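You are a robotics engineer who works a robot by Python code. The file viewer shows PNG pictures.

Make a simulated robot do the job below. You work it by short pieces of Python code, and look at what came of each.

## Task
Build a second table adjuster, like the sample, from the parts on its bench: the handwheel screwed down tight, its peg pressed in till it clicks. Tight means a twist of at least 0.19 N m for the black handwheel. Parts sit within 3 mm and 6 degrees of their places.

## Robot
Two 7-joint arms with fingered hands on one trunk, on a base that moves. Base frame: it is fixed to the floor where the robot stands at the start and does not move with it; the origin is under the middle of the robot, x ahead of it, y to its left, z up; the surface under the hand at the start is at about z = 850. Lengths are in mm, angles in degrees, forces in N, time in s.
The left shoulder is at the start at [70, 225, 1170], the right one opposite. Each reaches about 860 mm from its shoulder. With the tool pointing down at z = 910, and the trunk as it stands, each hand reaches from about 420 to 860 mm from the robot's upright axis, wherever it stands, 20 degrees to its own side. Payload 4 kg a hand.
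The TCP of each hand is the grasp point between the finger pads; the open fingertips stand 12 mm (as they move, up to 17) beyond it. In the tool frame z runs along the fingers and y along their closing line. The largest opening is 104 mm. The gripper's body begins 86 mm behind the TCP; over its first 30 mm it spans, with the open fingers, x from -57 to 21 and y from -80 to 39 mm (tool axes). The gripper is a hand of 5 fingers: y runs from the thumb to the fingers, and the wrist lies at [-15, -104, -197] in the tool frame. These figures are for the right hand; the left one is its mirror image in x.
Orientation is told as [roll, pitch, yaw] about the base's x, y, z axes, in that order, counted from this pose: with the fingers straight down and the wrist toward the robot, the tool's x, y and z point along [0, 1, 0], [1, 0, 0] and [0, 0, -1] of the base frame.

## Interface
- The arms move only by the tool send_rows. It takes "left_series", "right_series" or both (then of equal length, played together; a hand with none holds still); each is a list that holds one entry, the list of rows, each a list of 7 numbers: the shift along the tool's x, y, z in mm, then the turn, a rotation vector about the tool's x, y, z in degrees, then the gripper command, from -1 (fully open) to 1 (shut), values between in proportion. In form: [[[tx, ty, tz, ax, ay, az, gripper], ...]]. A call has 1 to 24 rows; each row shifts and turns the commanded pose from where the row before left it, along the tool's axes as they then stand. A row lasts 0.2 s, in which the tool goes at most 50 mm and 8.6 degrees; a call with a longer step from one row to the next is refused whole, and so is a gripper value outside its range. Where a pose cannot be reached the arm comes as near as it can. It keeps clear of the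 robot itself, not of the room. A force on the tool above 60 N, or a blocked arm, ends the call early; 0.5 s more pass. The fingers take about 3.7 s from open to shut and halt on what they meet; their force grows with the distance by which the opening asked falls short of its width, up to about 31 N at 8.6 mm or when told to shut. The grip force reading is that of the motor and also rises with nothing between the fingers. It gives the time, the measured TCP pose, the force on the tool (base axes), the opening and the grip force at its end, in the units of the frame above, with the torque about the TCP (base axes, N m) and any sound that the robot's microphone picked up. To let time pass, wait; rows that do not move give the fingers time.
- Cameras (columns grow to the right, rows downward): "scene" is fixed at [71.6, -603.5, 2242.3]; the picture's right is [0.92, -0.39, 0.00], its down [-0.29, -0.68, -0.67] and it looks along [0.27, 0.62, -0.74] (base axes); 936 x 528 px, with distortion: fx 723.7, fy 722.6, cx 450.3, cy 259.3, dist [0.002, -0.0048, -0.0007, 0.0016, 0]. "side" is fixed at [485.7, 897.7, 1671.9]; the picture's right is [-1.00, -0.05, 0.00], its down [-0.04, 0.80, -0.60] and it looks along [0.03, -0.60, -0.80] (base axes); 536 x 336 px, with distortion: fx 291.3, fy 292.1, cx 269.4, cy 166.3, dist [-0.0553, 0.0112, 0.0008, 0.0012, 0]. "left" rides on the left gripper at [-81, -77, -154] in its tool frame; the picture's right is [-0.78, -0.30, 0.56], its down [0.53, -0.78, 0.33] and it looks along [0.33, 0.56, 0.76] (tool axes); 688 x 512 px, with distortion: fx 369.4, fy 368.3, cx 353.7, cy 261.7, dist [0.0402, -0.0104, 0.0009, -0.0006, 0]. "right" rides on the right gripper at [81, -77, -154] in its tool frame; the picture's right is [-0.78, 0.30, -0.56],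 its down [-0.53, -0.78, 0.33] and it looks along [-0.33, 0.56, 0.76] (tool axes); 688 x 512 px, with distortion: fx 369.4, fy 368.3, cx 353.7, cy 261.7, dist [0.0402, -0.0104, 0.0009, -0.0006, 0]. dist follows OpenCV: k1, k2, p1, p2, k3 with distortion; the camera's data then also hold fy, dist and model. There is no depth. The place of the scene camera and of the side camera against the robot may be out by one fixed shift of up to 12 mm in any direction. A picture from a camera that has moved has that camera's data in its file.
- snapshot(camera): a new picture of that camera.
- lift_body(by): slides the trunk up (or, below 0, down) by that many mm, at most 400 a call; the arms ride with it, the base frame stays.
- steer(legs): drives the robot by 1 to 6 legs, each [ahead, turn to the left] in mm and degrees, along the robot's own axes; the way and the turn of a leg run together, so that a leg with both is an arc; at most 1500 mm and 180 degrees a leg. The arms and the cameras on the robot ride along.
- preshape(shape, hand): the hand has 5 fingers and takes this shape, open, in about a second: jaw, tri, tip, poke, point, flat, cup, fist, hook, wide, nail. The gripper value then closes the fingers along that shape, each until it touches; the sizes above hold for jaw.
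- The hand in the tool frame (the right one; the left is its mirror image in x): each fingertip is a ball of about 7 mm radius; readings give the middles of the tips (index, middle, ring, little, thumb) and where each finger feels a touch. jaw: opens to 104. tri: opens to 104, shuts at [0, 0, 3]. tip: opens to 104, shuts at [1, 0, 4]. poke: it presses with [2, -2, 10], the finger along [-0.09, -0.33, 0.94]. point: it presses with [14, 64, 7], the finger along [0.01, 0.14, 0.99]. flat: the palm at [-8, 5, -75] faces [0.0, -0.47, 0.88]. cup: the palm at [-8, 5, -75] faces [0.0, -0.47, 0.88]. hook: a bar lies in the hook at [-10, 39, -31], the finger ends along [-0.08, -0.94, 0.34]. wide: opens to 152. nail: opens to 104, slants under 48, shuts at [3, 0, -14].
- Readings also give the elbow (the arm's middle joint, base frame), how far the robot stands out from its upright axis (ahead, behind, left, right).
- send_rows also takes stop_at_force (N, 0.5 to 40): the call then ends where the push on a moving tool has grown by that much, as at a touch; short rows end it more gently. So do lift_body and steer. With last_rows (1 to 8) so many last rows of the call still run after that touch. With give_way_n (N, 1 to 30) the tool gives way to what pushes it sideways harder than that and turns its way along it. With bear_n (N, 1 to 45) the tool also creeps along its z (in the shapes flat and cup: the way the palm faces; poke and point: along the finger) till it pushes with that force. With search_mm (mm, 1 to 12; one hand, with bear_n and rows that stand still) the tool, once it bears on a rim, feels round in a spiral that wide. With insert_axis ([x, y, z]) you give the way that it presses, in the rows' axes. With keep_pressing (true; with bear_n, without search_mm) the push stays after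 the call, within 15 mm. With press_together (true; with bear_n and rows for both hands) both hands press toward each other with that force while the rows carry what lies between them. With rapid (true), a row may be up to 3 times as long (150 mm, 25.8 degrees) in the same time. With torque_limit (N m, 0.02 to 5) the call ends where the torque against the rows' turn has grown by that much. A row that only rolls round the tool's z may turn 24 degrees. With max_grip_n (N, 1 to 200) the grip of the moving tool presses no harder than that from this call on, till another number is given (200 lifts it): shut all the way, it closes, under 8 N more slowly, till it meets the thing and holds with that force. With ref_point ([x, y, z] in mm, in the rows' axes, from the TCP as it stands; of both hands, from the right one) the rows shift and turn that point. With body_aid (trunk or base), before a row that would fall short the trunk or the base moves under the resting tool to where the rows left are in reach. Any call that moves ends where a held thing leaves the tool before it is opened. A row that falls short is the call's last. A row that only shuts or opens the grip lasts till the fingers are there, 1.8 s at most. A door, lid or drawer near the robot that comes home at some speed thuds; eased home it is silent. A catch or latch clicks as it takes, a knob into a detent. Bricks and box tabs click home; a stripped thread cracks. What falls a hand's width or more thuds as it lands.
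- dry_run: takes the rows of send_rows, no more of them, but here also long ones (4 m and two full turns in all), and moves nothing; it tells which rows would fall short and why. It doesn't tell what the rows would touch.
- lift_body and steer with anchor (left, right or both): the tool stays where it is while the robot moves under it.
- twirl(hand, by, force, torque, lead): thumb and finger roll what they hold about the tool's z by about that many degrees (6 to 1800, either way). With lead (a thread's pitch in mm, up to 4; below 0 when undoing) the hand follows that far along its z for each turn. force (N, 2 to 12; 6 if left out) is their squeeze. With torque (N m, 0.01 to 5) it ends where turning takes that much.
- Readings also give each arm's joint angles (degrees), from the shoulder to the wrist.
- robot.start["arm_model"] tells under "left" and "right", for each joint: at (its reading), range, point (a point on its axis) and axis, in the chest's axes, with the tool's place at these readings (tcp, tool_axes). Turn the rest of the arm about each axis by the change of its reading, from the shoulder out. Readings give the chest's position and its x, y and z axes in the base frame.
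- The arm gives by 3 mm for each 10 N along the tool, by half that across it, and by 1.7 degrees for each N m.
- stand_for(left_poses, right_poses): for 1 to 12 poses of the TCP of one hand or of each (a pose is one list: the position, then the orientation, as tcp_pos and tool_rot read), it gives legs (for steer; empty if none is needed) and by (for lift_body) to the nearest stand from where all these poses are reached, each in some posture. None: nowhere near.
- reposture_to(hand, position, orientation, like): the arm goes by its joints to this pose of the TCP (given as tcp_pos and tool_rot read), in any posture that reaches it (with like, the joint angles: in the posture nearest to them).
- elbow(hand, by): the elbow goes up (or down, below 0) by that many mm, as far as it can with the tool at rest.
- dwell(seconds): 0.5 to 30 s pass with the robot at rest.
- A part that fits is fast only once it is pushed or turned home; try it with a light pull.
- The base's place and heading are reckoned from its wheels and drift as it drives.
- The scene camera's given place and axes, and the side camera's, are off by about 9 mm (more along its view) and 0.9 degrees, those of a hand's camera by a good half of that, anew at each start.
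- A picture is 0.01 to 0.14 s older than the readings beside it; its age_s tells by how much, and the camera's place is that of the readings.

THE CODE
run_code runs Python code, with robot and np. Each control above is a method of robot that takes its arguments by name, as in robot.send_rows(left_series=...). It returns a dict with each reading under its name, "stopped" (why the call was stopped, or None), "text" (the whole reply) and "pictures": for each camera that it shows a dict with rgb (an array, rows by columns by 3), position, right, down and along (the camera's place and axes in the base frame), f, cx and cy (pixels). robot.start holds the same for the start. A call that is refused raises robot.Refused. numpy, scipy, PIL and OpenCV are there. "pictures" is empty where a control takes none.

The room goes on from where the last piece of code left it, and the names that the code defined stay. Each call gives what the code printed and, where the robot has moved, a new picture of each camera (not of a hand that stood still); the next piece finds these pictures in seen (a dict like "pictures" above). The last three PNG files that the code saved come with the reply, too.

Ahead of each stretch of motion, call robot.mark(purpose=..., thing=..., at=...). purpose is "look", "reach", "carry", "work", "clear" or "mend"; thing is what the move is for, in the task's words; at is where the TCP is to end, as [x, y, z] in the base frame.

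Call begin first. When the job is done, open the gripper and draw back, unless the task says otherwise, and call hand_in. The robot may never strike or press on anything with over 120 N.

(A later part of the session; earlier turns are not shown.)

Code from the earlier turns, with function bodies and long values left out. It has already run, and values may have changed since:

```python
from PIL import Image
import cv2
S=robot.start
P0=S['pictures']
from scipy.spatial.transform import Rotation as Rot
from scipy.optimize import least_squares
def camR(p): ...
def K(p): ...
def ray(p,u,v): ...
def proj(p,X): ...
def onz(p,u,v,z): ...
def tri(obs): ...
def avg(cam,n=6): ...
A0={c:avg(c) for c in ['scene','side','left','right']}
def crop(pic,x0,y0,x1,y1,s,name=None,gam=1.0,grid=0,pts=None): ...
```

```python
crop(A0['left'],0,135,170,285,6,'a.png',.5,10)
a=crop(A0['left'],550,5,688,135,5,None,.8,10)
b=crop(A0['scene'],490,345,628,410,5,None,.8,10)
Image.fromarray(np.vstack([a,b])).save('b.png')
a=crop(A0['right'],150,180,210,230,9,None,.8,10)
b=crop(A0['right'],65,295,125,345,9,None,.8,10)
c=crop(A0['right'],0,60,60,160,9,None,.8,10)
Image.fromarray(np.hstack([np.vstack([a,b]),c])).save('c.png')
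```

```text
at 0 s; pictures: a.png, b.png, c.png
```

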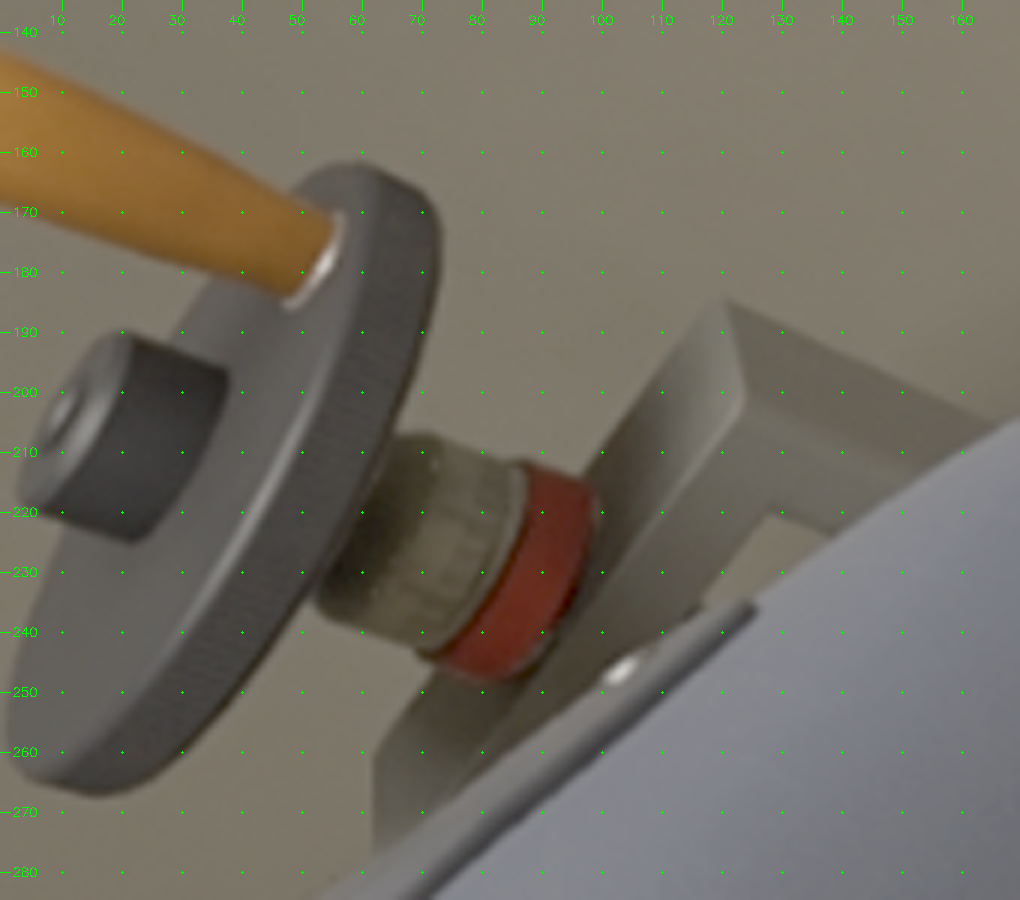

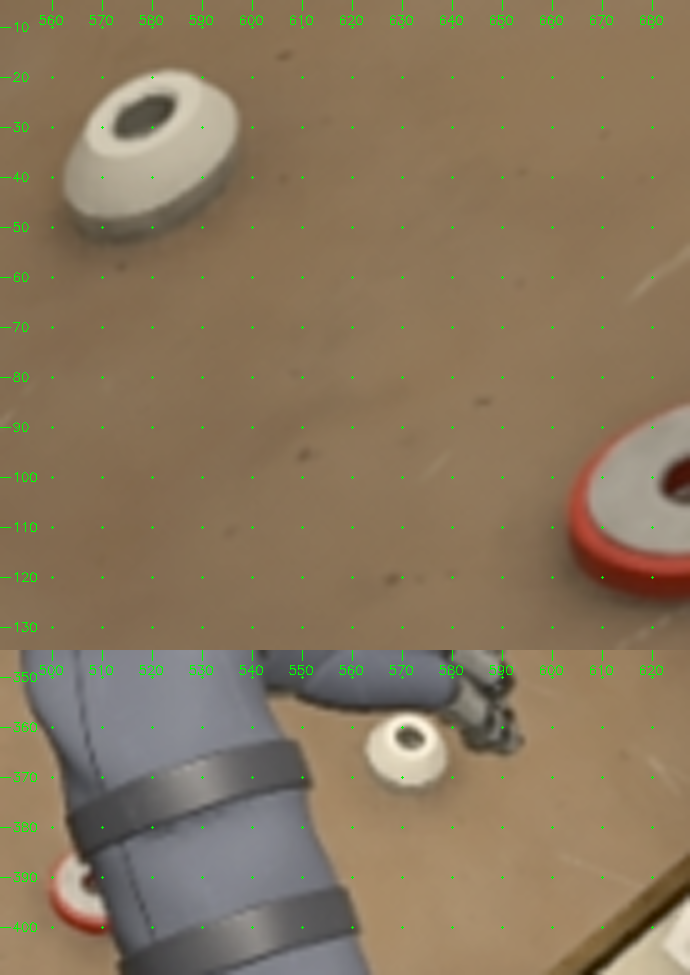

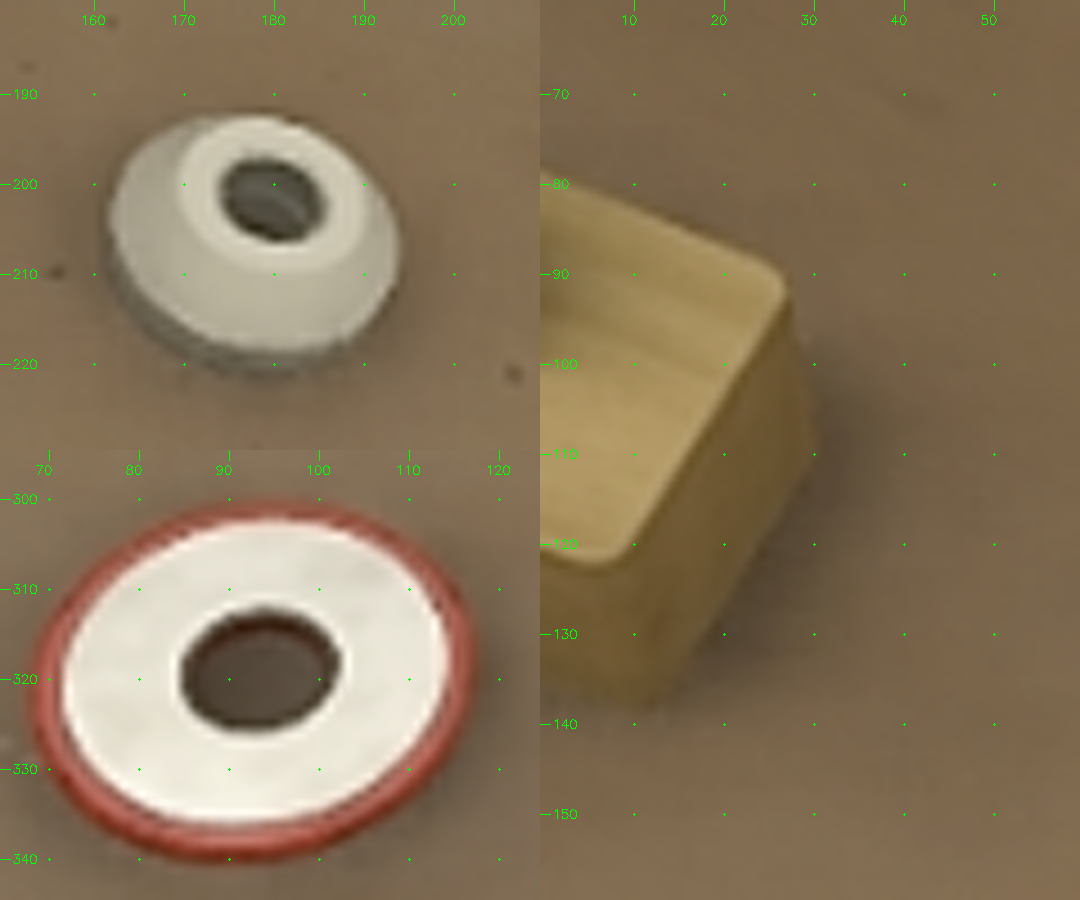

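```python
R0=np.array([[0,1,0],[1,0,0],[0,0,-1.]]).T
def toolR(rpy): return Rot.from_euler('xyz',rpy,degrees=True).as_matrix()@R0
def rpyOf(R): return Rot.from_matrix(R@R0.T).as_euler('xyz',degrees=True)
VIEWS={'scene':('scene',A0['scene']),'side':('side',A0['side']),'L0':('left',A0['left']),'R0':('right',A0['right'])}
OBS={
'sock':{'L0':(493.9,304.8),'scene':(423.9,314.9),'side':(293.3,188.4)},
'pinR':{'L0':(528.4,271.1),'scene':(436.7,327.6),'side':(289.2,176.8)},
'pinL':{'L0':(460.8,336.7),'scene':(411.6,303.4),'side':(297.5,201.1)},
'collar':{'L0':(578.5,27.8),'scene':(571.5,362.1),'side':(225.5,132.5),'R0':(179.9,201.7)},
'bear':{'side':(268,134.3),'R0':(93.4,319)},
'spin':{'L0':(371.5,122.5),'scene':(511.6,257.3),'side':(219.2,167.3)},
'peg':{'L0':(426.5,115.3),'scene':(526.8,287.5)},
'hub':{'L0':(356.0,224.2),'scene':(482.4,259.8),'side':(225.3,217.3)},
'rk1':{'L0':(409.5,193),'scene':(498,286),'side':(232,192.5)},
'rk2':{'L0':(390,177.5),'side':(217.3,195.3)},
'rk3':{'L0':(466,130),'side':(227.3,166.3),'R0':(7.5,123.5)},
'rk4':{'L0':(443,117),'side':(213.3,168.8),'scene':(539.3,301.5),'R0':(27.5,90)},
'brh':{'scene':(401.3,243.1),'side':(283.7,247.2)},
'b1':{'scene':(378.2,240.3),'side':(303,259.8)},
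'b2':{'scene':(422.7,234.3),'side':(261.7,248)},
'b3':{'scene':(425,246),'side':(266,235),'L0':(326,317)},
'b4':{'scene':(380,252.2),'side':(305.8,246.2)},
'shub':{'scene':(447.7,116.7),'side':(195.7,227.3),'L0':(10,203)},
}
def corr(p,c):
    # c: rotvec(deg, camera frame), shift (mm, camera frame)
    R=camR(p); q=dict(p); R2=Rot.from_rotvec(np.radians(c[:3])).as_matrix()@R
    q['right'],q['down'],q['along']=R2; q['position']=np.array(p['position'])+R.T@c[3:]; return q
CAMS=['scene','side','left','right']
PRI={'scene':[.6]*3+[9,9,12],'side':[.6]*3+[9,9,12],'left':[.35]*3+[3,3,4],'right':[.35]*3+[3,3,4]}
KNOWN={}
def BA(verbose=True):
    global CAL,PT
    names=list(OBS)
    x0=[np.zeros(24)]+[tri([(VIEWS[v][1],*uv[:2]) for v,uv in OBS[n].items()])[0] if len(OBS[n])>1 else np.array(KNOWN[n][0],float) for n in names]
    def res(x,show=False):
        C={c:x[6*i:6*i+6] for i,c in enumerate(CAMS)}
        V={v:corr(p,C[c]) for v,(c,p) in VIEWS.items()}
        r=[C[c]/PRI[c] for c in CAMS]
        for i,n in enumerate(names):
            X=x[24+3*i:27+3*i]; s=''
            for v,uv in OBS[n].items():
                e=proj(V[v],X)[0]-uv[:2]; r.append(e/(uv[2] if len(uv)>2 else .4)); s+=f' {v}:{e.round(1)}'
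            if n in KNOWN: r.append((X-KNOWN[n][0])/KNOWN[n][1])
            if show: print(n,X.round(1),s)
        return np.concatenate(r)
    s=least_squares(res,np.concatenate(x0),loss='soft_l1',f_scale=2)
    if verbose: res(s.x,True)
    CAL={c:s.x[6*i:6*i+6] for i,c in enumerate(CAMS)}
    PT={n:s.x[24+3*i:27+3*i] for i,n in enumerate(names)}
    print({c:CAL[c].round(2) for c in CAL})
np.set_printoptions(suppress=True,precision=2,linewidth=150)
BA()
def tipsW(r,h): return np.array(r[h+'_tcp_pos'])+np.array(r[h+'_fingertips'])@toolR(r[h+'_tool_rot']).T
crop(A0['left'],220,180,440,500,3,'a.png',.5,20,proj(corr(A0['left'],CAL['left']),tipsW(S,'left')))
crop(A0['right'],260,180,480,500,3,'b.png',.5,20,proj(corr(A0['right'],CAL['right']),tipsW(S,'right')))
crop(A0['scene'],340,180,620,390,4,'c.png',.5,20,proj(corr(A0['scene'],CAL['scene']),np.vstack([tipsW(S,'right'),tipsW(S,'left')])))
```

```text
sock [443.6 390.5 886.8]  L0:[-0.1  0. ] scene:[0.  0.1] side:[ 0.1 -0.1]
pinR [457.6 344.6 885.9]  L0:[0.  0.1] scene:[ 0.3 -0.1] side:[-0.  -0.2]
pinL [430.5 436.5 885.4]  L0:[0.1 0. ] scene:[ 0.1 -0.2] side:[-0.1  0. ]
collar [702.2 141.9 872.6]  L0:[-0.2  0. ] scene:[ 0.  -0.2] side:[ 0.1 -0.2] R0:[0.1 0.2]
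bear [540.9 136.1 863.8]  side:[-0.1 -0. ] R0:[-0.  0.]
spin [670.3 393.5 987. ]  L0:[ 0.1 -0.1] scene:[-0.1 -0.2] side:[-0.   0.2]
peg [686.6 338.2 928.1]  L0:[-0.1 -0. ] scene:[-0.   0.1]
hub [649.8 500.6 879.3]  L0:[-0.   0.2] scene:[ 0.3 -0.1] side:[ 0.  -0.2]
rk1 [643.4 411.2 875.1]  L0:[ 0.1 -0.4] scene:[-2.2  0.1] side:[-0.6  0.4]
rk2 [686.6 424.8 877.5]  L0:[-0.  -0.1] side:[0.2 0.2]
rk3 [671.7 307.3 878.1]  L0:[0.3 0.1] side:[-0.2  0.1] R0:[-0.  -0.2]
rk4 [716.3 320.6 879.9]  L0:[-0.2  0. ] side:[ 0.4 -0.2] scene:[0.3 0.3] R0:[-0. -0.]
brh [470.  602.2 919.3]  scene:[ 0.2 -0. ] side:[0.2 0. ]
b1 [419.  634.3 920.1]  scene:[-0.1  0. ] side:[-0.1 -0. ]
b2 [530.1 608.  920.7]  scene:[-0.1  0. ] side:[-0.1 -0. ]
b3 [520.3 569.5 918.7]  scene:[-0.2  0. ] side:[0.1 0.1] L0:[ 0.  -0.2]
b4 [410.2 595.6 917.9]  scene:[ 0.1 -0. ] side:[0.1 0. ]
shub [ 635.4  686.1 1202.7]  scene:[ 0.1 -0. ] side:[-0.  -0.1] L0:[-0.   0.1]
{'scene': array([-0.05, -0.22, -0.4 ,  6.62, -2.34,  3.95]), 'side': array([-0.21,  0.39,  0.19, -4.73, -0.62, -9.19]), 'left': array([-0.09,  0.19,  0.38,  0.8 , -0.31,  5.69]), 'right': array([ 0.22,  0.21, -0.18,  0.57,  1.8 , -6.32])}
at 0 s; pictures: a.png, b.png, c.png
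```

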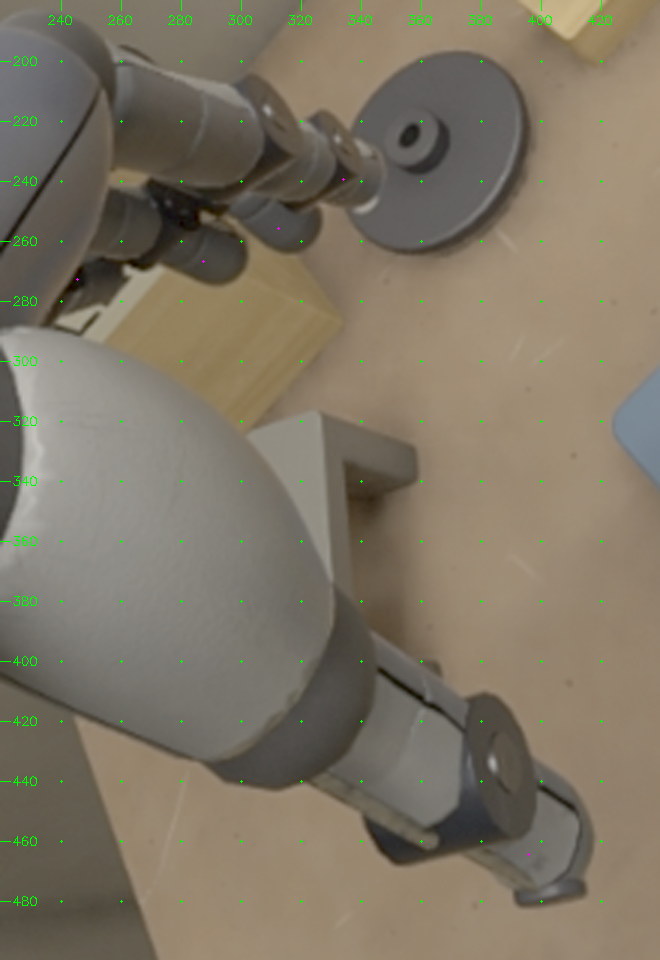

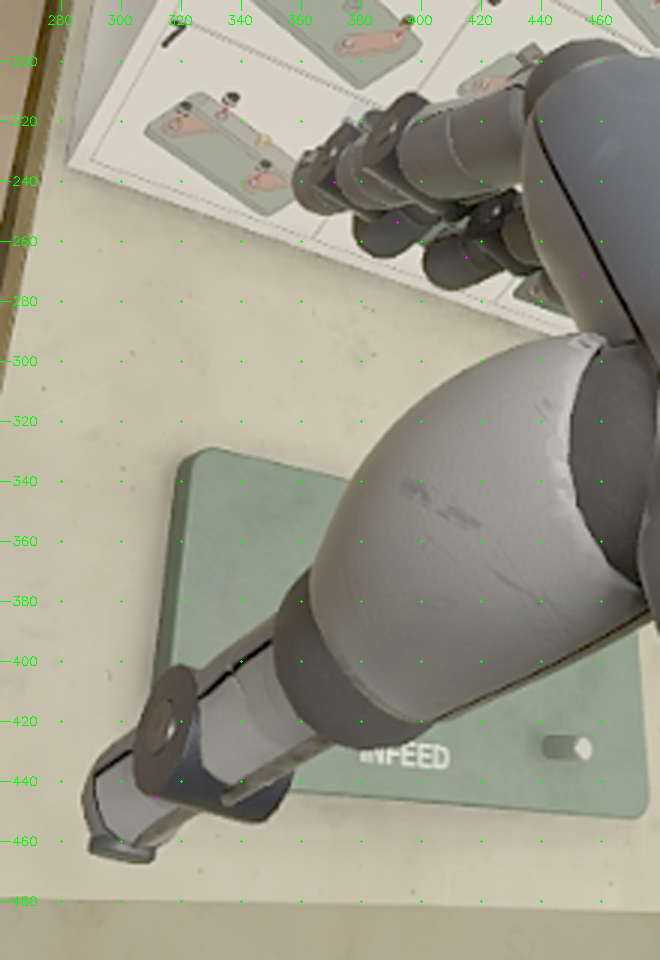

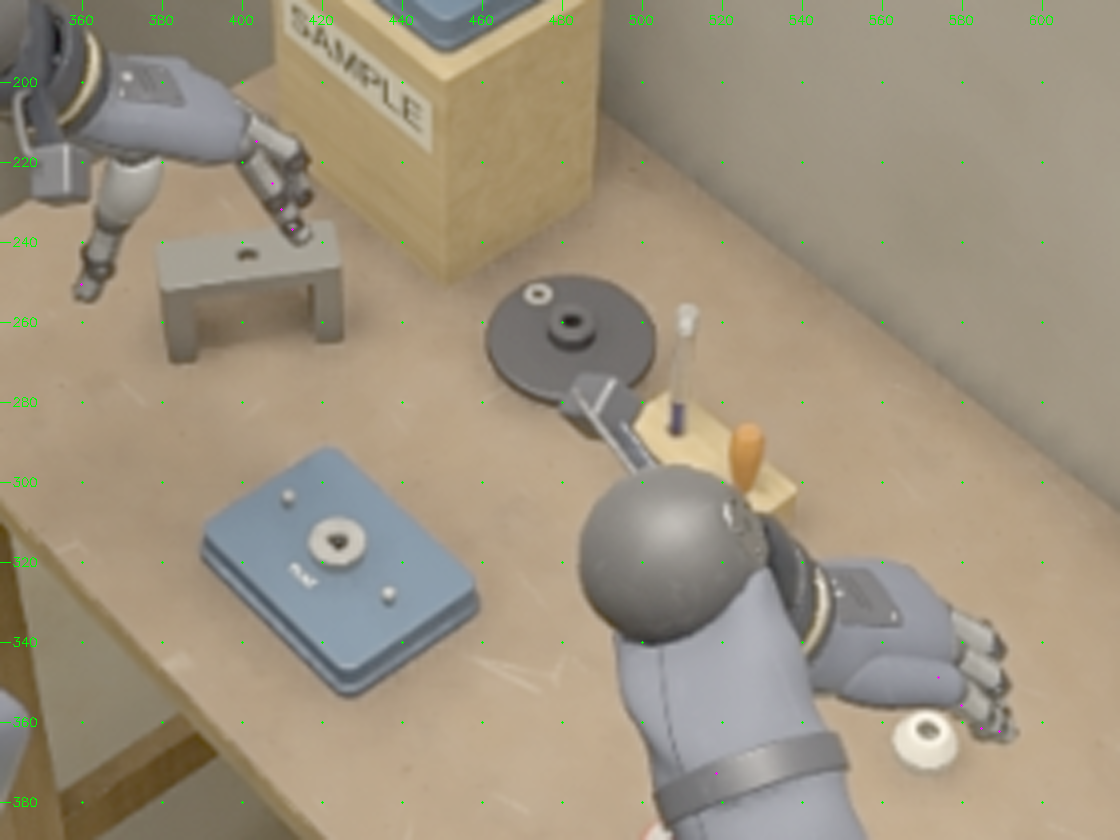

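```python
def V(n): c,p=VIEWS[n]; return corr(p,CAL[c])
def zat(p,u,v,xy):
    o,d=ray(p,u,v); t=np.dot(np.array(xy[:2])-o[:2],d[:2])/np.dot(d[:2],d[:2]); return o+t*d
print('bridge foot',zat(V('L0'),358.5,329,PT['b3']),zat(V('scene'),425.6,265,PT['b3']),zat(V('scene'),381.8,270.5,PT['b4']))
def onplane(p,u,v,P,n):
    o,d=ray(p,u,v); return o+d*np.dot(np.array(P)-o,n)/np.dot(d,n)
n=np.array([np.cos(np.radians(76.7)),np.sin(np.radians(76.7)),0])
print('inner corner',onplane(V('L0'),334,333.5,PT['b3'],n),onplane(V('L0'),359,340,PT['b3'],n))
print('box',onz(V('scene'),451.7,251,851),onz(V('L0'),334,287,851),onz(V('scene'),488,229,851))
bx=onz(V('L0'),334,287,851); zt=zat(V('scene'),451,200,bx); print(zt)
for uv in [(406.5,164.5),(490.5,177)]: print(onz(V('scene'),*uv,zt[2]))
print('wall',onz(V('L0'),350,146,851),onz(V('L0'),470,0,851))
print('table edge',onz(V('L0'),490,505,851),onz(V('L0'),686,335,851))
CMD={}
def sync(r,h='left'): CMD[h]=(np.array(r[h+'_tcp_pos'],float),toolR(r[h+'_tool_rot']))
sync(S,'left');sync(S,'right')
GR={'left':-1.,'right':-1.}
def g_of(w): return float(np.clip(1-2*w/104,-1,1))
def rows_from(poses,grips,h):
    p,R=CMD[h]; rows=[]
    for (q,Q),g in zip(poses,grips):
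        rows.append([*map(float,R.T@(q-p)),*map(float,Rot.from_matrix(R.T@Q).as_rotvec(degrees=True)),float(g)]); p,R=q,Q
    return rows
def plan(wps,h='left',g=None,vmax=40,wmax=7.5,nmin=2,gspan=(0,1),rnd=40):
    # wps: list of (pos, rpy); corners are rounded; eased speed
    p0,Q0=CMD[h]; e0=rpyOf(Q0)
    W=[np.r_[p0,e0]]+[np.r_[np.array(p,float),np.array(e,float)] for p,e in wps]
    sc=np.r_[np.ones(3)/vmax,np.ones(3)/wmax]
    dist=lambda a,b:max(np.linalg.norm((b-a)[:3])/vmax,np.linalg.norm((b-a)[3:])/wmax)
    pts=[W[0]]
    for i in range(1,len(W)-1):
        a,b,c=W[i-1],W[i],W[i+1]
        fa=min(.5,rnd/vmax/max(dist(a,b),1e-6)); fc=min(.5,rnd/vmax/max(dist(b,c),1e-6))
        A=b+(a-b)*fa; C=b+(c-b)*fc
        for t in np.linspace(0,1,9): pts.append((1-t)**2*A+2*t*(1-t)*b+t*t*C)
    pts.append(W[-1]); pts=np.array(pts)
    s=np.r_[0,np.cumsum([dist(a,b)+1e-9 for a,b in zip(pts[:-1],pts[1:])])]
    N=nmin
    while True:
        w=np.minimum(1,np.minimum((np.arange(N)+.8)/2.2,(np.arange(N)[::-1]+.6)/2.6))
        if w.sum()>=s[-1]: break
        N+=1
    ss=np.cumsum(w)/w.sum()*s[-1]
    X=np.array([np.interp(ss,s,pts[:,k]) for k in range(6)]).T
    poses=[(x[:3],toolR(x[3:])) for x in X]
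    g0=GR[h]; g1=g0 if g is None else g
    grips=[g0+(g1-g0)*np.clip(((i+1)/N-gspan[0])/(gspan[1]-gspan[0]),0,1) for i in range(N)]
    return poses,grips
def brief(r,h='left'):
    print({k.replace(h+'_',''):r[k] for k in r if (k.startswith(h+'_') and k not in (h+'_elbow',)) or k in('stopped','clock') or 'sound' in k})
def go(wps,h='left',g=None,vmax=40,wmax=7.5,nmin=2,gspan=(0,.01),rnd=40,dry=False,**kw):
    global LAST
    poses,grips=plan(wps,h,g,vmax,wmax,nmin,gspan,rnd); rows=rows_from(poses,grips,h)
    if dry:
        if len(rows)>24:
            idx=np.unique(np.linspace(0,len(rows)-1,24).round().astype(int)); rows=rows_from([poses[i] for i in idx],[grips[i] for i in idx],h)
        r=robot.dry_run(**{h+'_series':[rows]}); print(len(poses),r['text']); return r
    for i in range(0,len(rows),24):
        r=robot.send_rows(**{h+'_series':[rows[i:i+24]]},**kw); LAST=r
        if r['stopped']: break
    GR[h]=grips[-1]
    if r['stopped'] or 'bear_n' in kw: sync(r,h)
    else: CMD[h]=poses[-1]
    brief(r,h); return r
go([((470,602,1000),(0,0,76.7)),((470,602,916),(0,0,76.7)),((470,602,1000),(0,0,76.7)),((443.6,390.5,1000),(0,0,16.4)),((443.6,390.5,940),(0,0,16.4))],dry=True)
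for c in ['left','right']: print(A0[c]['position'],P0[c]['position'])
```

```text
bridge foot [520.07 569.73 844.09] [520.34 569.48 847.01] [409.61 595.77 848.73]
inner corner [502.17 573.78 904.33] [504.25 573.29 846.33]
box [600.62 584.25 851.  ] [598.16 582.83 851.  ] [723.05 619.19 851.  ]
[ 598.19  582.82 1035.77]
[ 547.42  750.53 1035.77]
[ 722.94  620.22 1035.77]
wall [831.02 466.1  851.  ] [920.97 182.74 851.  ]
table edge [287.99 493.1  851.  ] [355.33 271.68 851.  ]
24 every row is in reach
left fingertips at the last pose, as now bent (base frame): [[501.0, 401.0, 937.0], [497.0, 417.0, 936.0], [493.0, 434.0, 940.0], [486.0, 447.0, 959.0], [387.0, 373.0, 938.0]]
[ 302.8  350.2 1278.6] [ 302.8  350.2 1278.6]
[ 458.5   88.8 1312.8] [ 458.5   88.8 1312.8]
at 0 s; pictures: scene, side
```

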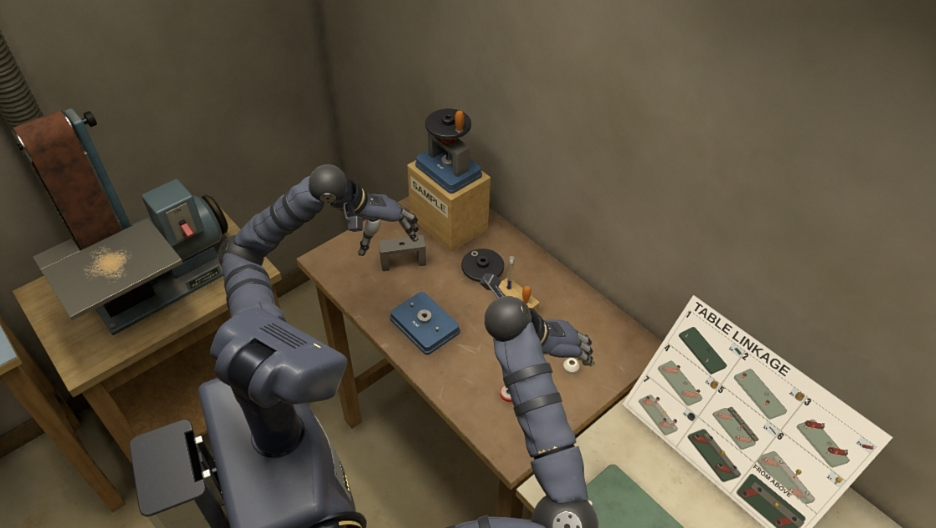

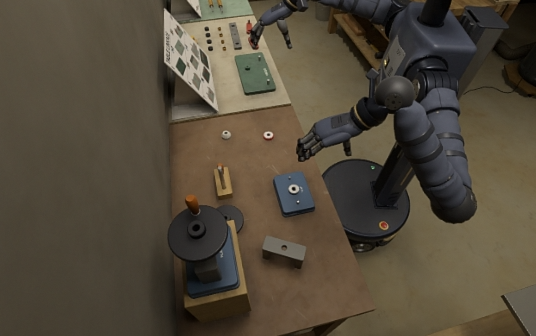

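```python
robot.mark(purpose='reach',thing='bridge',at=[470,602,915])
r=robot.preshape(shape='tri',hand='left'); brief(r)
r=go([((468,596,1020),(0,0,74)),((470,602,970),(0,0,76.7))],g=g_of(72))
print(r['text'])
L1=avg('left',4); VIEWS['L1']=('left',L1); RD={'L1':r}
print(L1['position'],L1['along'])
```

```text
{'stopped': None, 'clock': 0.9, 'tcp_pos': [380.6, 431.6, 1125.5], 'tool_rot': [0.0, 0.0, 0.0], 'force': [-0.1, -0.4, -0.1], 'ft_torque': [-0.02, 0.01, 0.0], 'opening': 101.9, 'gripper_force': 0.0, 'shape': 'tri', 'fingertips': [[-9.2, 58.0, 2.7], [8.2, 58.9, 3.4], [25.3, -8.4, -50.3], [37.0, -7.9, -55.9], [-0.1, -59.3, 2.5]], 'joint angles': [-0.9, 75.8, 45.4, 123.4, 84.2, -101.6, 23.3]}
{'stopped': None, 'clock': 4.0, 'tcp_pos': [469.9, 601.3, 969.8], 'tool_rot': [0.3, 0.3, 76.9], 'force': [-0.4, -0.7, -1.0], 'ft_torque': [-0.04, -0.03, 0.02], 'opening': 71.0, 'gripper_force': 0.0, 'shape': 'tri', 'fingertips': [[-8.6, 43.0, 4.4], [8.9, 42.7, 3.8], [25.1, -7.0, -55.1], [35.7, -8.8, -61.9], [0.1, -43.9, 2.9]], 'joint angles': [-30.7, 104.0, 19.4, 96.4, 63.2, -78.5, 96.2]}
clock: 4.0
left_tcp_pos: [469.9, 601.3, 969.8]
left_tool_rot: [0.3, 0.3, 76.9]
left_force: [-0.4, -0.7, -1.0]
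left_ft_torque: [-0.04, -0.03, 0.02]
left_opening: 71.0
left_gripper_force: 0.0
left_shape: tri
left_fingertips: [[-8.6, 43.0, 4.4], [8.9, 42.7, 3.8], [25.1, -7.0, -55.1], [35.7, -8.8, -61.9], [0.1, -43.9, 2.9]]
left_joint angles: [-30.7, 104.0, 19.4, 96.4, 63.2, -78.5, 96.2]
left_elbow: [129.9, 544.6, 1232.6]
right_tcp_pos: [536.0, 5.9, 1157.1]
right_tool_rot: [0.0, 0.1, 0.0]
right_force: [0.3, -0.1, -0.3]
right_ft_torque: [-0.04, 0.01, -0.01]
right_opening: 103.6
right_gripper_force: 0.0
right_shape: jaw
right_fingertips: [[6.2, 57.4, 3.2], [-11.1, 59.1, 3.8], [-27.7, 59.3, -0.1], [-42.6, 56.4, -19.5], [-0.1, -59.7, 2.3]]
right_joint angles: [99.1, 14.4, -67.6, 95.5, -116.4, 105.8, -108.0]
right_elbow: [389.3, -289.7, 1229.5]
left joints allow a turn about the tool's z of: [160.0, -90.0]
trunk travel left (down, up): [-665.0, 275.0]
robot x, y, heading: [-6.4, 0.4, -0.1]
stands out: [612.0, 270.0, 676.0, 358.0]
chest position: [0.2, 0.5, 1170.4]
chest axes: [[1.0, 0.0, -0.0004], [0.0, 1.0, 0.0], [0.0004, 0.0, 1.0]]
[ 530.7  509.1 1123.2] [-0.2   0.62 -0.76]
at 4 s; pictures: scene, left, side
```

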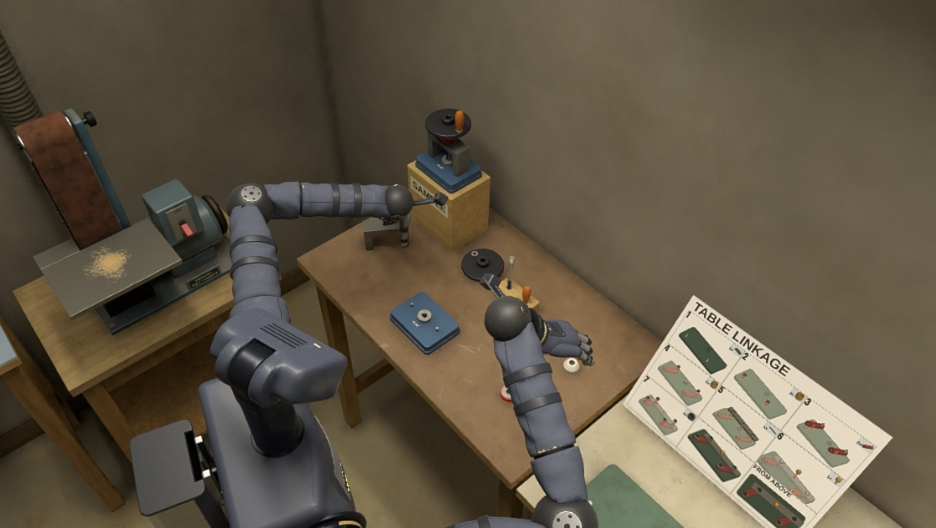

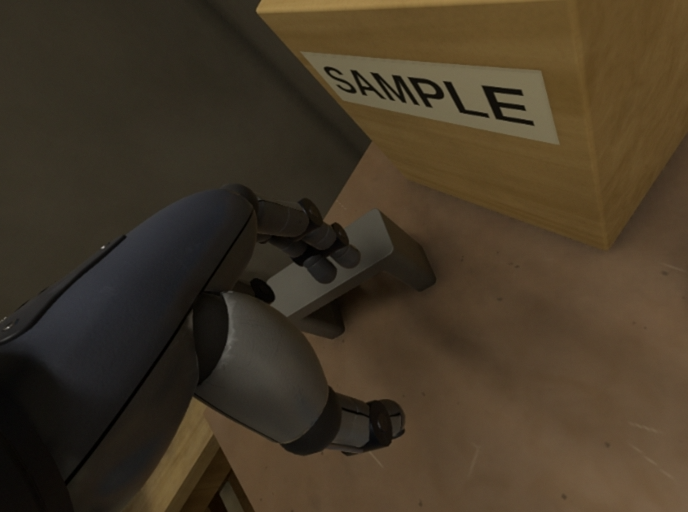

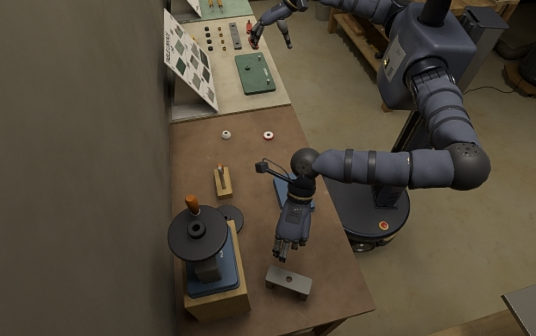

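```python
SC1=avg('scene',4);SD1=avg('side',4)
crop(L1,250,190,450,350,5,'a.png',.6,10)
a=crop(SC1,350,205,430,260,10,None,.7,10); b=crop(SD1,250,250,330,305,10,None,.7,10)
Image.fromarray(np.vstack([a,b])).save('b.png')
d1=np.abs(SC1['rgb'].astype(int)-A0['scene']['rgb']).sum(2); d2=np.abs(SD1['rgb'].astype(int)-A0['side']['rgb']).sum(2)
im=np.zeros((528+336,936),np.uint8); im[:528]=np.clip(d1*3,0,255); im[528:,:536]=np.clip(d2*3,0,255); Image.fromarray(im).save('c.png')
```

```text
at 4 s; pictures: a.png, b.png, c.png
```

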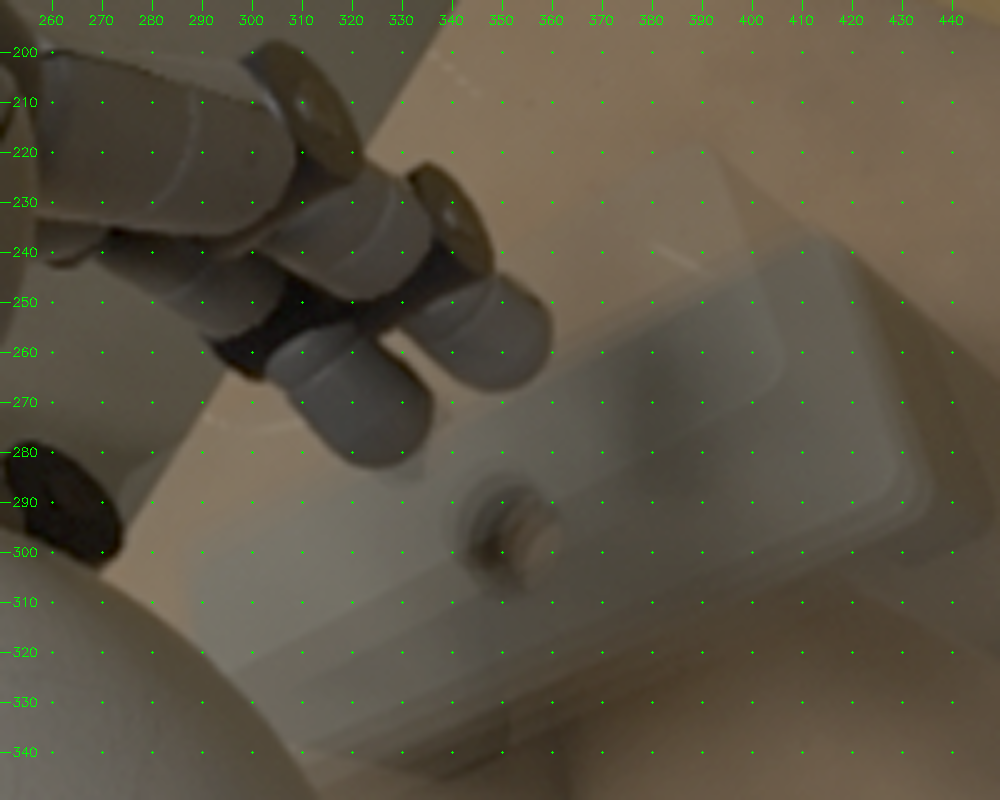

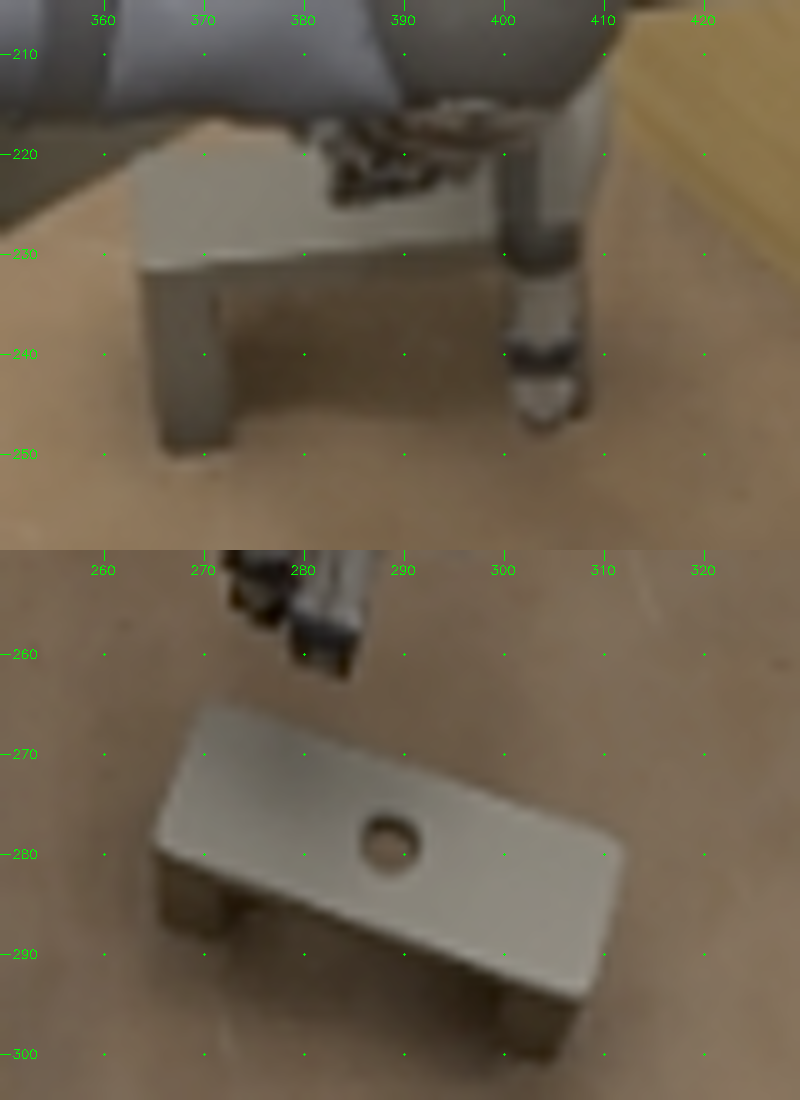

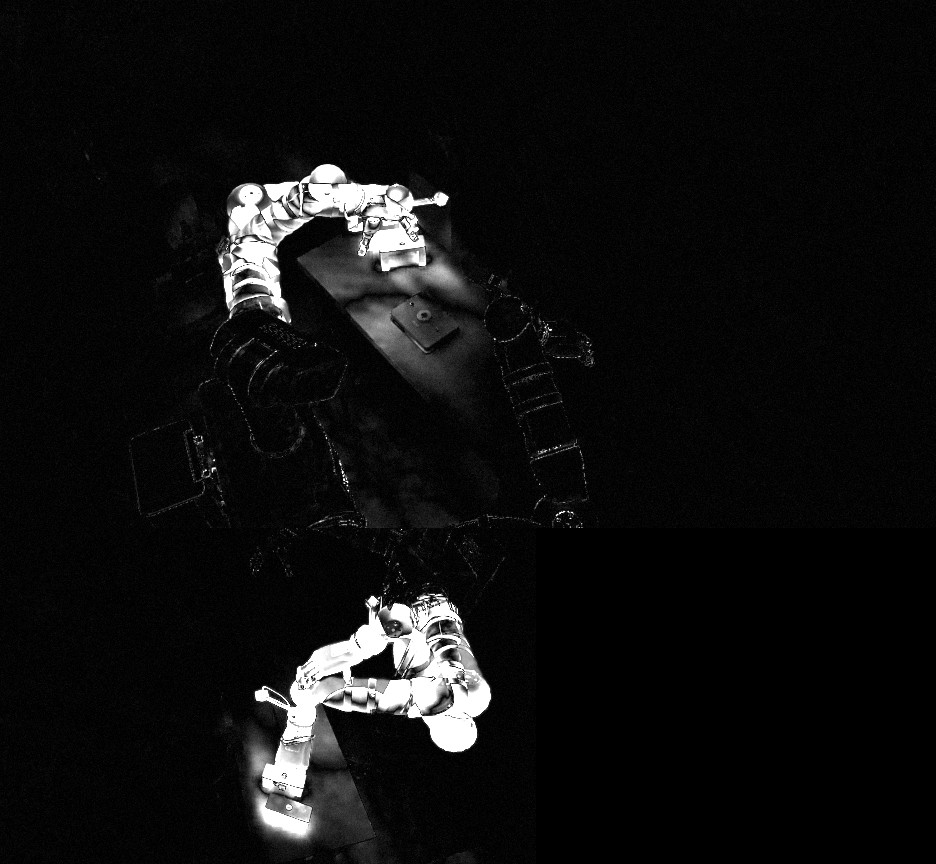

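```python
L1=avg('left',5); VIEWS['L1']=('left',L1); print(L1['sd'],L1['position'])
crop(L1,260,195,450,345,5.5,'a.png',.5,10)
crop(L1,240,0,688,270,2.4,'b.png',.6,20)
crop(L1,330,380,430,470,8,'c.png',.5,10,proj(L1,tipsW(r,'left')))
print(proj(L1,tipsW(r,'left')),proj(V('L1'),tipsW(r,'left')))
```

```text
3.9385264812350997 [ 530.8  509.  1123.2]
[[349.17 258.  ]
 [325.59 274.18]
 [235.85 348.62]
 [203.97 362.74]
 [389.14 419.1 ]] [[348.87 259.01]
 [324.59 275.46]
 [229.73 352.65]
 [196.34 367.21]
 [388.75 426.61]]
at 4 s; pictures: a.png, b.png, c.png
```

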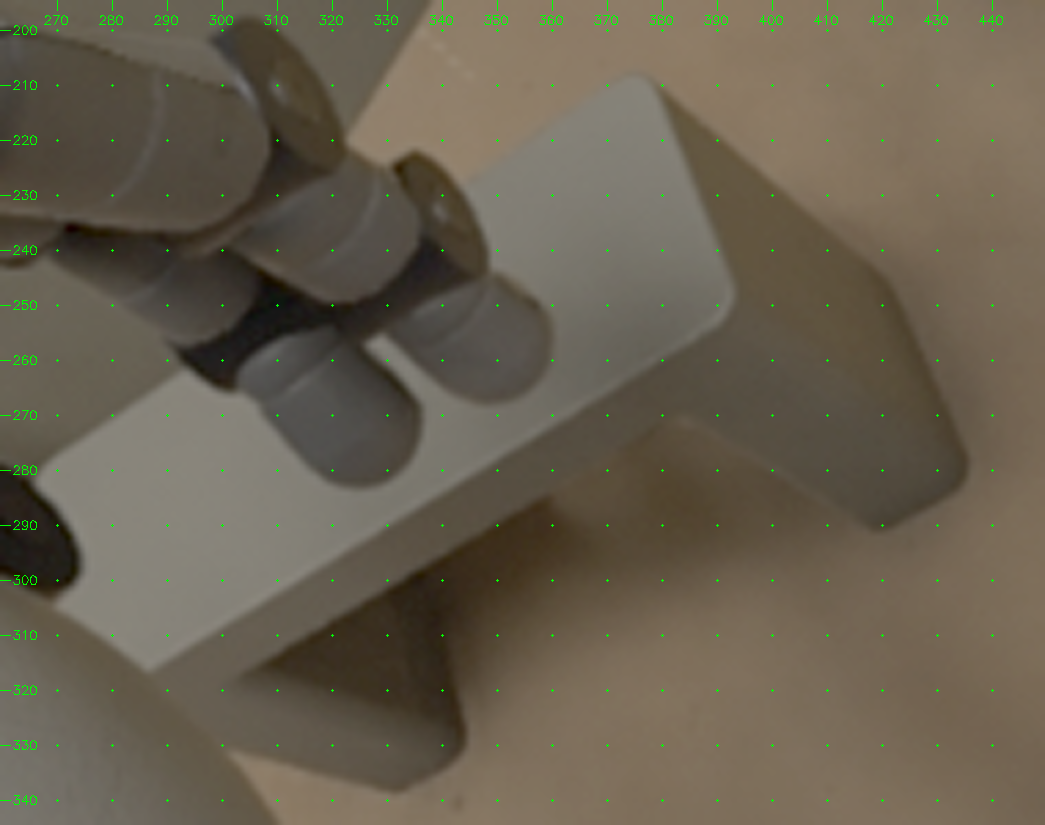

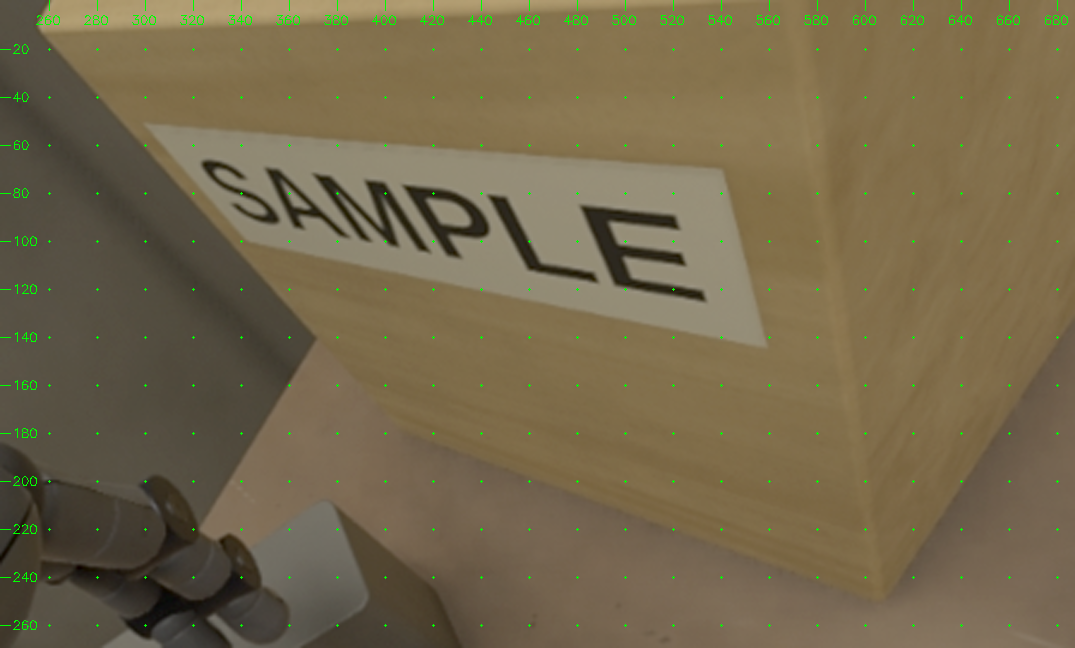

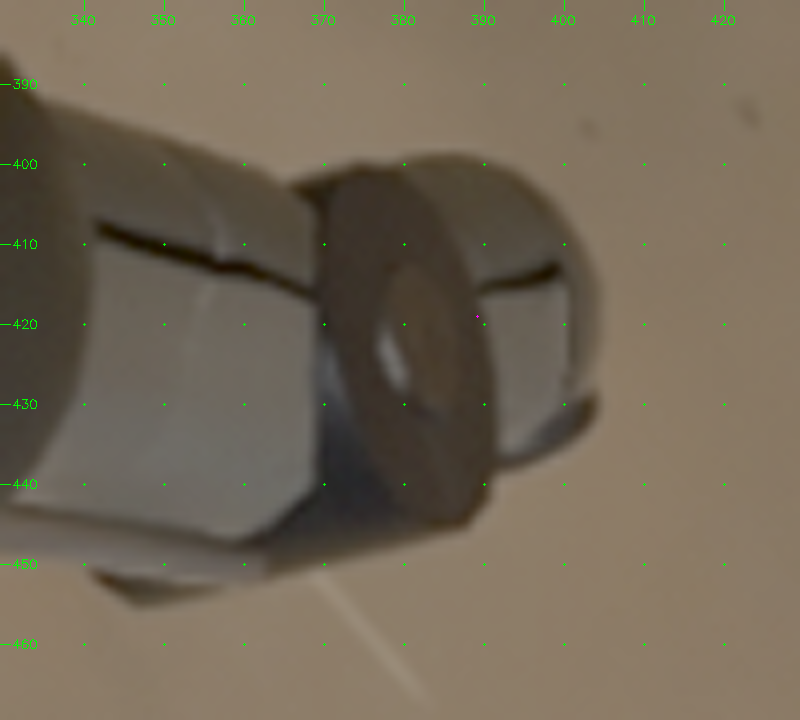

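```python
T=tipsW(r,'left')
for nm,i,uv in [('t_i',0,(348.8,256.6)),('t_m',1,(325.0,271.7)),('t_t',4,(386.5,416.8))]:
    OBS[nm]={'L1':(*uv,.8)}; KNOWN[nm]=(T[i],.7)
OBS.update({'lb1':{'L1':(300.5,50.8,.6),'scene':(409.8,175.3)},'lb2':{'L1':(541,69.5,.6),'scene':(447.5,204.3)},'lb3':{'L1':(559.5,144.5,.6),'scene':(447.6,218)},'lb4':{'L1':(342.5,100,.6),'scene':(410.3,188.5)},
'box':{'L1':(607.5,250,1),'L0':(334,287.3,1),'scene':(451.7,251,1)},
'n2':{'L1':(376.5,206.5,.7),'side':(264.5,279.3)},'n3':{'L1':(395,250.5,.7),'side':(270.3,264.3)},'n4':{'scene':(363.4,231.8),'side':(312.5,278.6)},'n1':{'scene':(362,220.5),'side':(308.2,294.6)}})
OBS['rk1'].pop('scene')
BA()
from scipy.ndimage import map_coordinates, gaussian_filter
def edgefit(p,model,x0,sig,rng=(5,3,2),name=None,box=None,s=5,gam=.6,prn=True):
    # model(x)-> list of polylines (n,3); fits x to the picture's edges; p may be list of (pic,model)
    items=p if isinstance(p,list) else [(p,model)]
    x0=np.array(x0,float); x=x0.copy(); sig=np.array(sig,float)
    ims=[gaussian_filter(np.sqrt(q['rgb'].astype(float)),(.6,.6,0)) for q,_ in items]
    for R_ in rng:
        D=[]
        for (q,m),im in zip(items,ims):
            U=[];N=[]
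            for c in m(x):
                u=proj(q,c); t=np.gradient(u,axis=0); t/=np.linalg.norm(t,axis=1)[:,None]+1e-9; U.append(u);N.append(np.c_[-t[:,1],t[:,0]])
            U=np.vstack(U);N=np.vstack(N); ts=np.arange(-R_,R_+.01,.1); Tn=np.c_[N[:,1],-N[:,0]]
            def samp(o):
                acc=0
                for k in(-1,0,1):
                    Q=U[:,None]+k*Tn[:,None]+N[:,None]*(ts+o)[None,:,None]
                    acc=acc+np.stack([map_coordinates(im[...,c],[Q[...,1],Q[...,0]],order=3,mode='nearest') for c in range(3)],-1)
                return acc/3
            G=np.linalg.norm(samp(.5)-samp(-.5),axis=-1); j=G.argmax(1); gm=G.max(1)
            w=((j>0)&(j<len(ts)-1))*np.clip(gm/.4,0,1)
            D.append((U+N*ts[j][:,None],N,w))
        def res(x): return np.concatenate([((proj(q,np.vstack(m(x)))-E)*N).sum(1)*w/.4 for (q,m),(E,N,w) in zip(items,D)]+[(x-x0)/sig])
        so=least_squares(res,x,loss='cauchy',f_scale=1.,x_scale=sig); x=so.x
    if prn: print('fit',x.round(2),'med res px',round(float(np.median(np.abs(so.fun[:-len(x)]))*.4),2))
    if name:
        q,m=items[0]; u=proj(q,np.vstack(m(x)))
        if box is None:
            lo=np.maximum(u.min(0)-15,0).astype(int); hi=(u.max(0)+15).astype(int); box=(lo[0],lo[1],hi[0],hi[1]); s=min(10,900/max(hi-lo))
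        crop(q,*box,s,name,gam,0,u)
    return x
def Rz(a): return Rot.from_euler('z',a,degrees=True).as_matrix()
def seg(a,b,n=12): return np.linspace(np.array(a,float),np.array(b,float),n)
def circ(c,r,a0=0,a1=360,n=30):
    a=np.radians(np.linspace(a0,a1,n)); return np.array(c,float)+r*np.c_[np.cos(a),np.sin(a),0*a]
def mb(x):
    cx,cy,cz,a,L,W,H,t,lw=x; L/=2;W/=2
    cs=[seg((-35,-W,0),(L-5,-W,0),30),seg((L,-W+5,0),(L,W-5,0)),seg((L-5,W,0),(L-20,W,0),8),seg((-28,W,0),(-12,W,0),8),
        seg((L,-W+5,-H),(L,W-5,-H)),seg((L-5,-W,-H),(L-lw+4,-W,-H),6),seg((-L+5,-W,-H),(-L+lw-4,-W,-H),6),seg((-30,-W,-t),(15,-W,-t)),seg((L-lw+.5,-W+.5,-t-8),(L-lw+.5,-W+.5,-H+5)),seg((-L+1,-W+1,-30),(-L+1,-W+1,-H+5)),seg((L-.6,W-1.2,-8),(L-.6,W-1.2,-H+5))]
    return [c@Rz(a).T+[cx,cy,cz] for c in cs]
def mbs(x):
    cx,cy,cz,a,L,W,H,t,lw=x; L/=2;W/=2
    cs=[seg((-L+6,-W,0),(L-6,-W,0),10),seg((-L+6,W,0),(L-6,W,0),10),seg((L,-W+6,0),(L,W-6,0),4),seg((-L,-W+6,0),(-L,W-6,0),4)]
    return [c@Rz(a).T+[cx,cy,cz] for c in cs]
c=np.mean([PT['n%d'%i] for i in(1,2,3,4)],0); d=PT['n2']+PT['n3']-PT['n1']-PT['n4']; a=np.degrees(np.arctan2(d[1],d[0])); print(c,a)
xb=edgefit([(V('L1'),mb),(corr(SD1,CAL['side']),mbs)],None,[*c,a,114,40,70,12,18],[5,5,3,3,3,3,3,3,3],name='a.png')
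```

```text
sock [440.7 392.2 885.6]  L0:[-0.1 -0. ] scene:[0.  0.2] side:[ 0.1 -0.1]
pinR [454.9 346.1 884.5]  L0:[-0.   0.1] scene:[ 0.3 -0. ] side:[ 0.1 -0.2]
pinL [427.6 438.5 884.4]  L0:[ 0. -0.] scene:[ 0.  -0.1] side:[0. 0.]
collar [701.5 142.5 868.9]  L0:[-0.1  0. ] scene:[ 0.1 -0.3] side:[-0.  -0.1] R0:[0.1 0.3]
bear [538.6 136.6 861.7]  side:[-0.1 -0. ] R0:[-0.  0.]
spin [669.6 395.2 985.2]  L0:[ 0.1 -0.1] scene:[-0.1 -0.1] side:[-0.1  0.2]
peg [686.  339.8 925.5]  L0:[-0.1 -0. ] scene:[-0.   0.1]
hub [648.5 503.4 877.6]  L0:[0.  0.1] scene:[ 0. -0.] side:[-0.1 -0.2]
rk1 [639.2 413.5 875.7]  L0:[-0. -0.] side:[0.1 0.1]
rk2 [685.  427.2 875.7]  L0:[-0.  -0.1] side:[0.1 0.2]
rk3 [670.5 308.9 875.5]  L0:[0.3 0. ] side:[-0.2  0.1] R0:[-0.  -0.2]
rk4 [715.5 322.3 877. ]  L0:[-0.2  0. ] side:[ 0.2 -0.1] scene:[0.1 0.3] R0:[ 0. -0.]
brh [467.9 605.2 919.4]  scene:[ 0.1 -0. ] side:[0.1 0. ]
b1 [416.6 637.5 920.6]  scene:[-0.1  0. ] side:[-0.1 -0. ]
b2 [528.3 611.1 920.6]  scene:[-0.2  0. ] side:[-0.2 -0.1]
b3 [518.1 572.5 917.9]  scene:[-0.4  0.2] side:[0.1 0.2] L0:[-0.1 -0.3]
b4 [407.7 598.6 918.2]  scene:[ 0.1 -0. ] side:[0.1 0. ]
shub [ 635.3  689.5 1203.9]  scene:[ 0. -0.] side:[-0.  -0.1] L0:[0. 0.]
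t_i [487.6 640.9 964.9]  L1:[ 0.  -0.4]
t_m [470.9 644.8 965.8]  L1:[-0.  -0.1]
t_t [459.9 559.4 967.4]  L1:[0.3 0.3]
lb1 [ 550.1  741.8 1010. ]  L1:[-0.   0.2] scene:[ 0.3 -0.3]
lb2 [ 595.6  604.3 1004.5]  L1:[-0.  -0.1] scene:[-0.1  0.5]
lb3 [595.3 603.9 958.6]  L1:[ 0.  -0.1] scene:[-0.2  0.1]
lb4 [549.5 741.3 967. ]  L1:[0.  0.4] scene:[ 0.3 -0.9]
box [597.7 588.3 847.3]  L1:[ 0.1 -0.1] L0:[-0.3 -0.1] scene:[-0.8  0.7]
n2 [514.1 693.4 919.9]  L1:[ 0.2 -0.2] side:[ 0.3 -0. ]
n3 [503.1 654.  919.4]  L1:[-0.2  0.2] side:[-0.3  0. ]
n4 [392.6 684.4 918. ]  scene:[-0.2  0. ] side:[-0.2 -0. ]
n1 [403.7 724.5 918.7]  scene:[ 0.2 -0. ] side:[0.1 0. ]
{'scene': array([-0.24, -0.21, -0.6 ,  4.46,  2.72, -7.5 ]), 'side': array([ -0.09,   0.13,   0.4 ,  -7.12,  -0.46, -13.77]), 'left': array([0.16, 0.37, 0.23, 1.53, 0.99, 3.26]), 'right': array([ 0.35,  0.29, -0.18,  0.28,  2.82, -7.82])}
[453.4  689.1  918.99] -15.57198617597383
fit [453.63 689.52 919.77 -16.07 114.71  41.62  72.5   13.39  18.65] med res px 0.09
at 4 s; pictures: a.png
```

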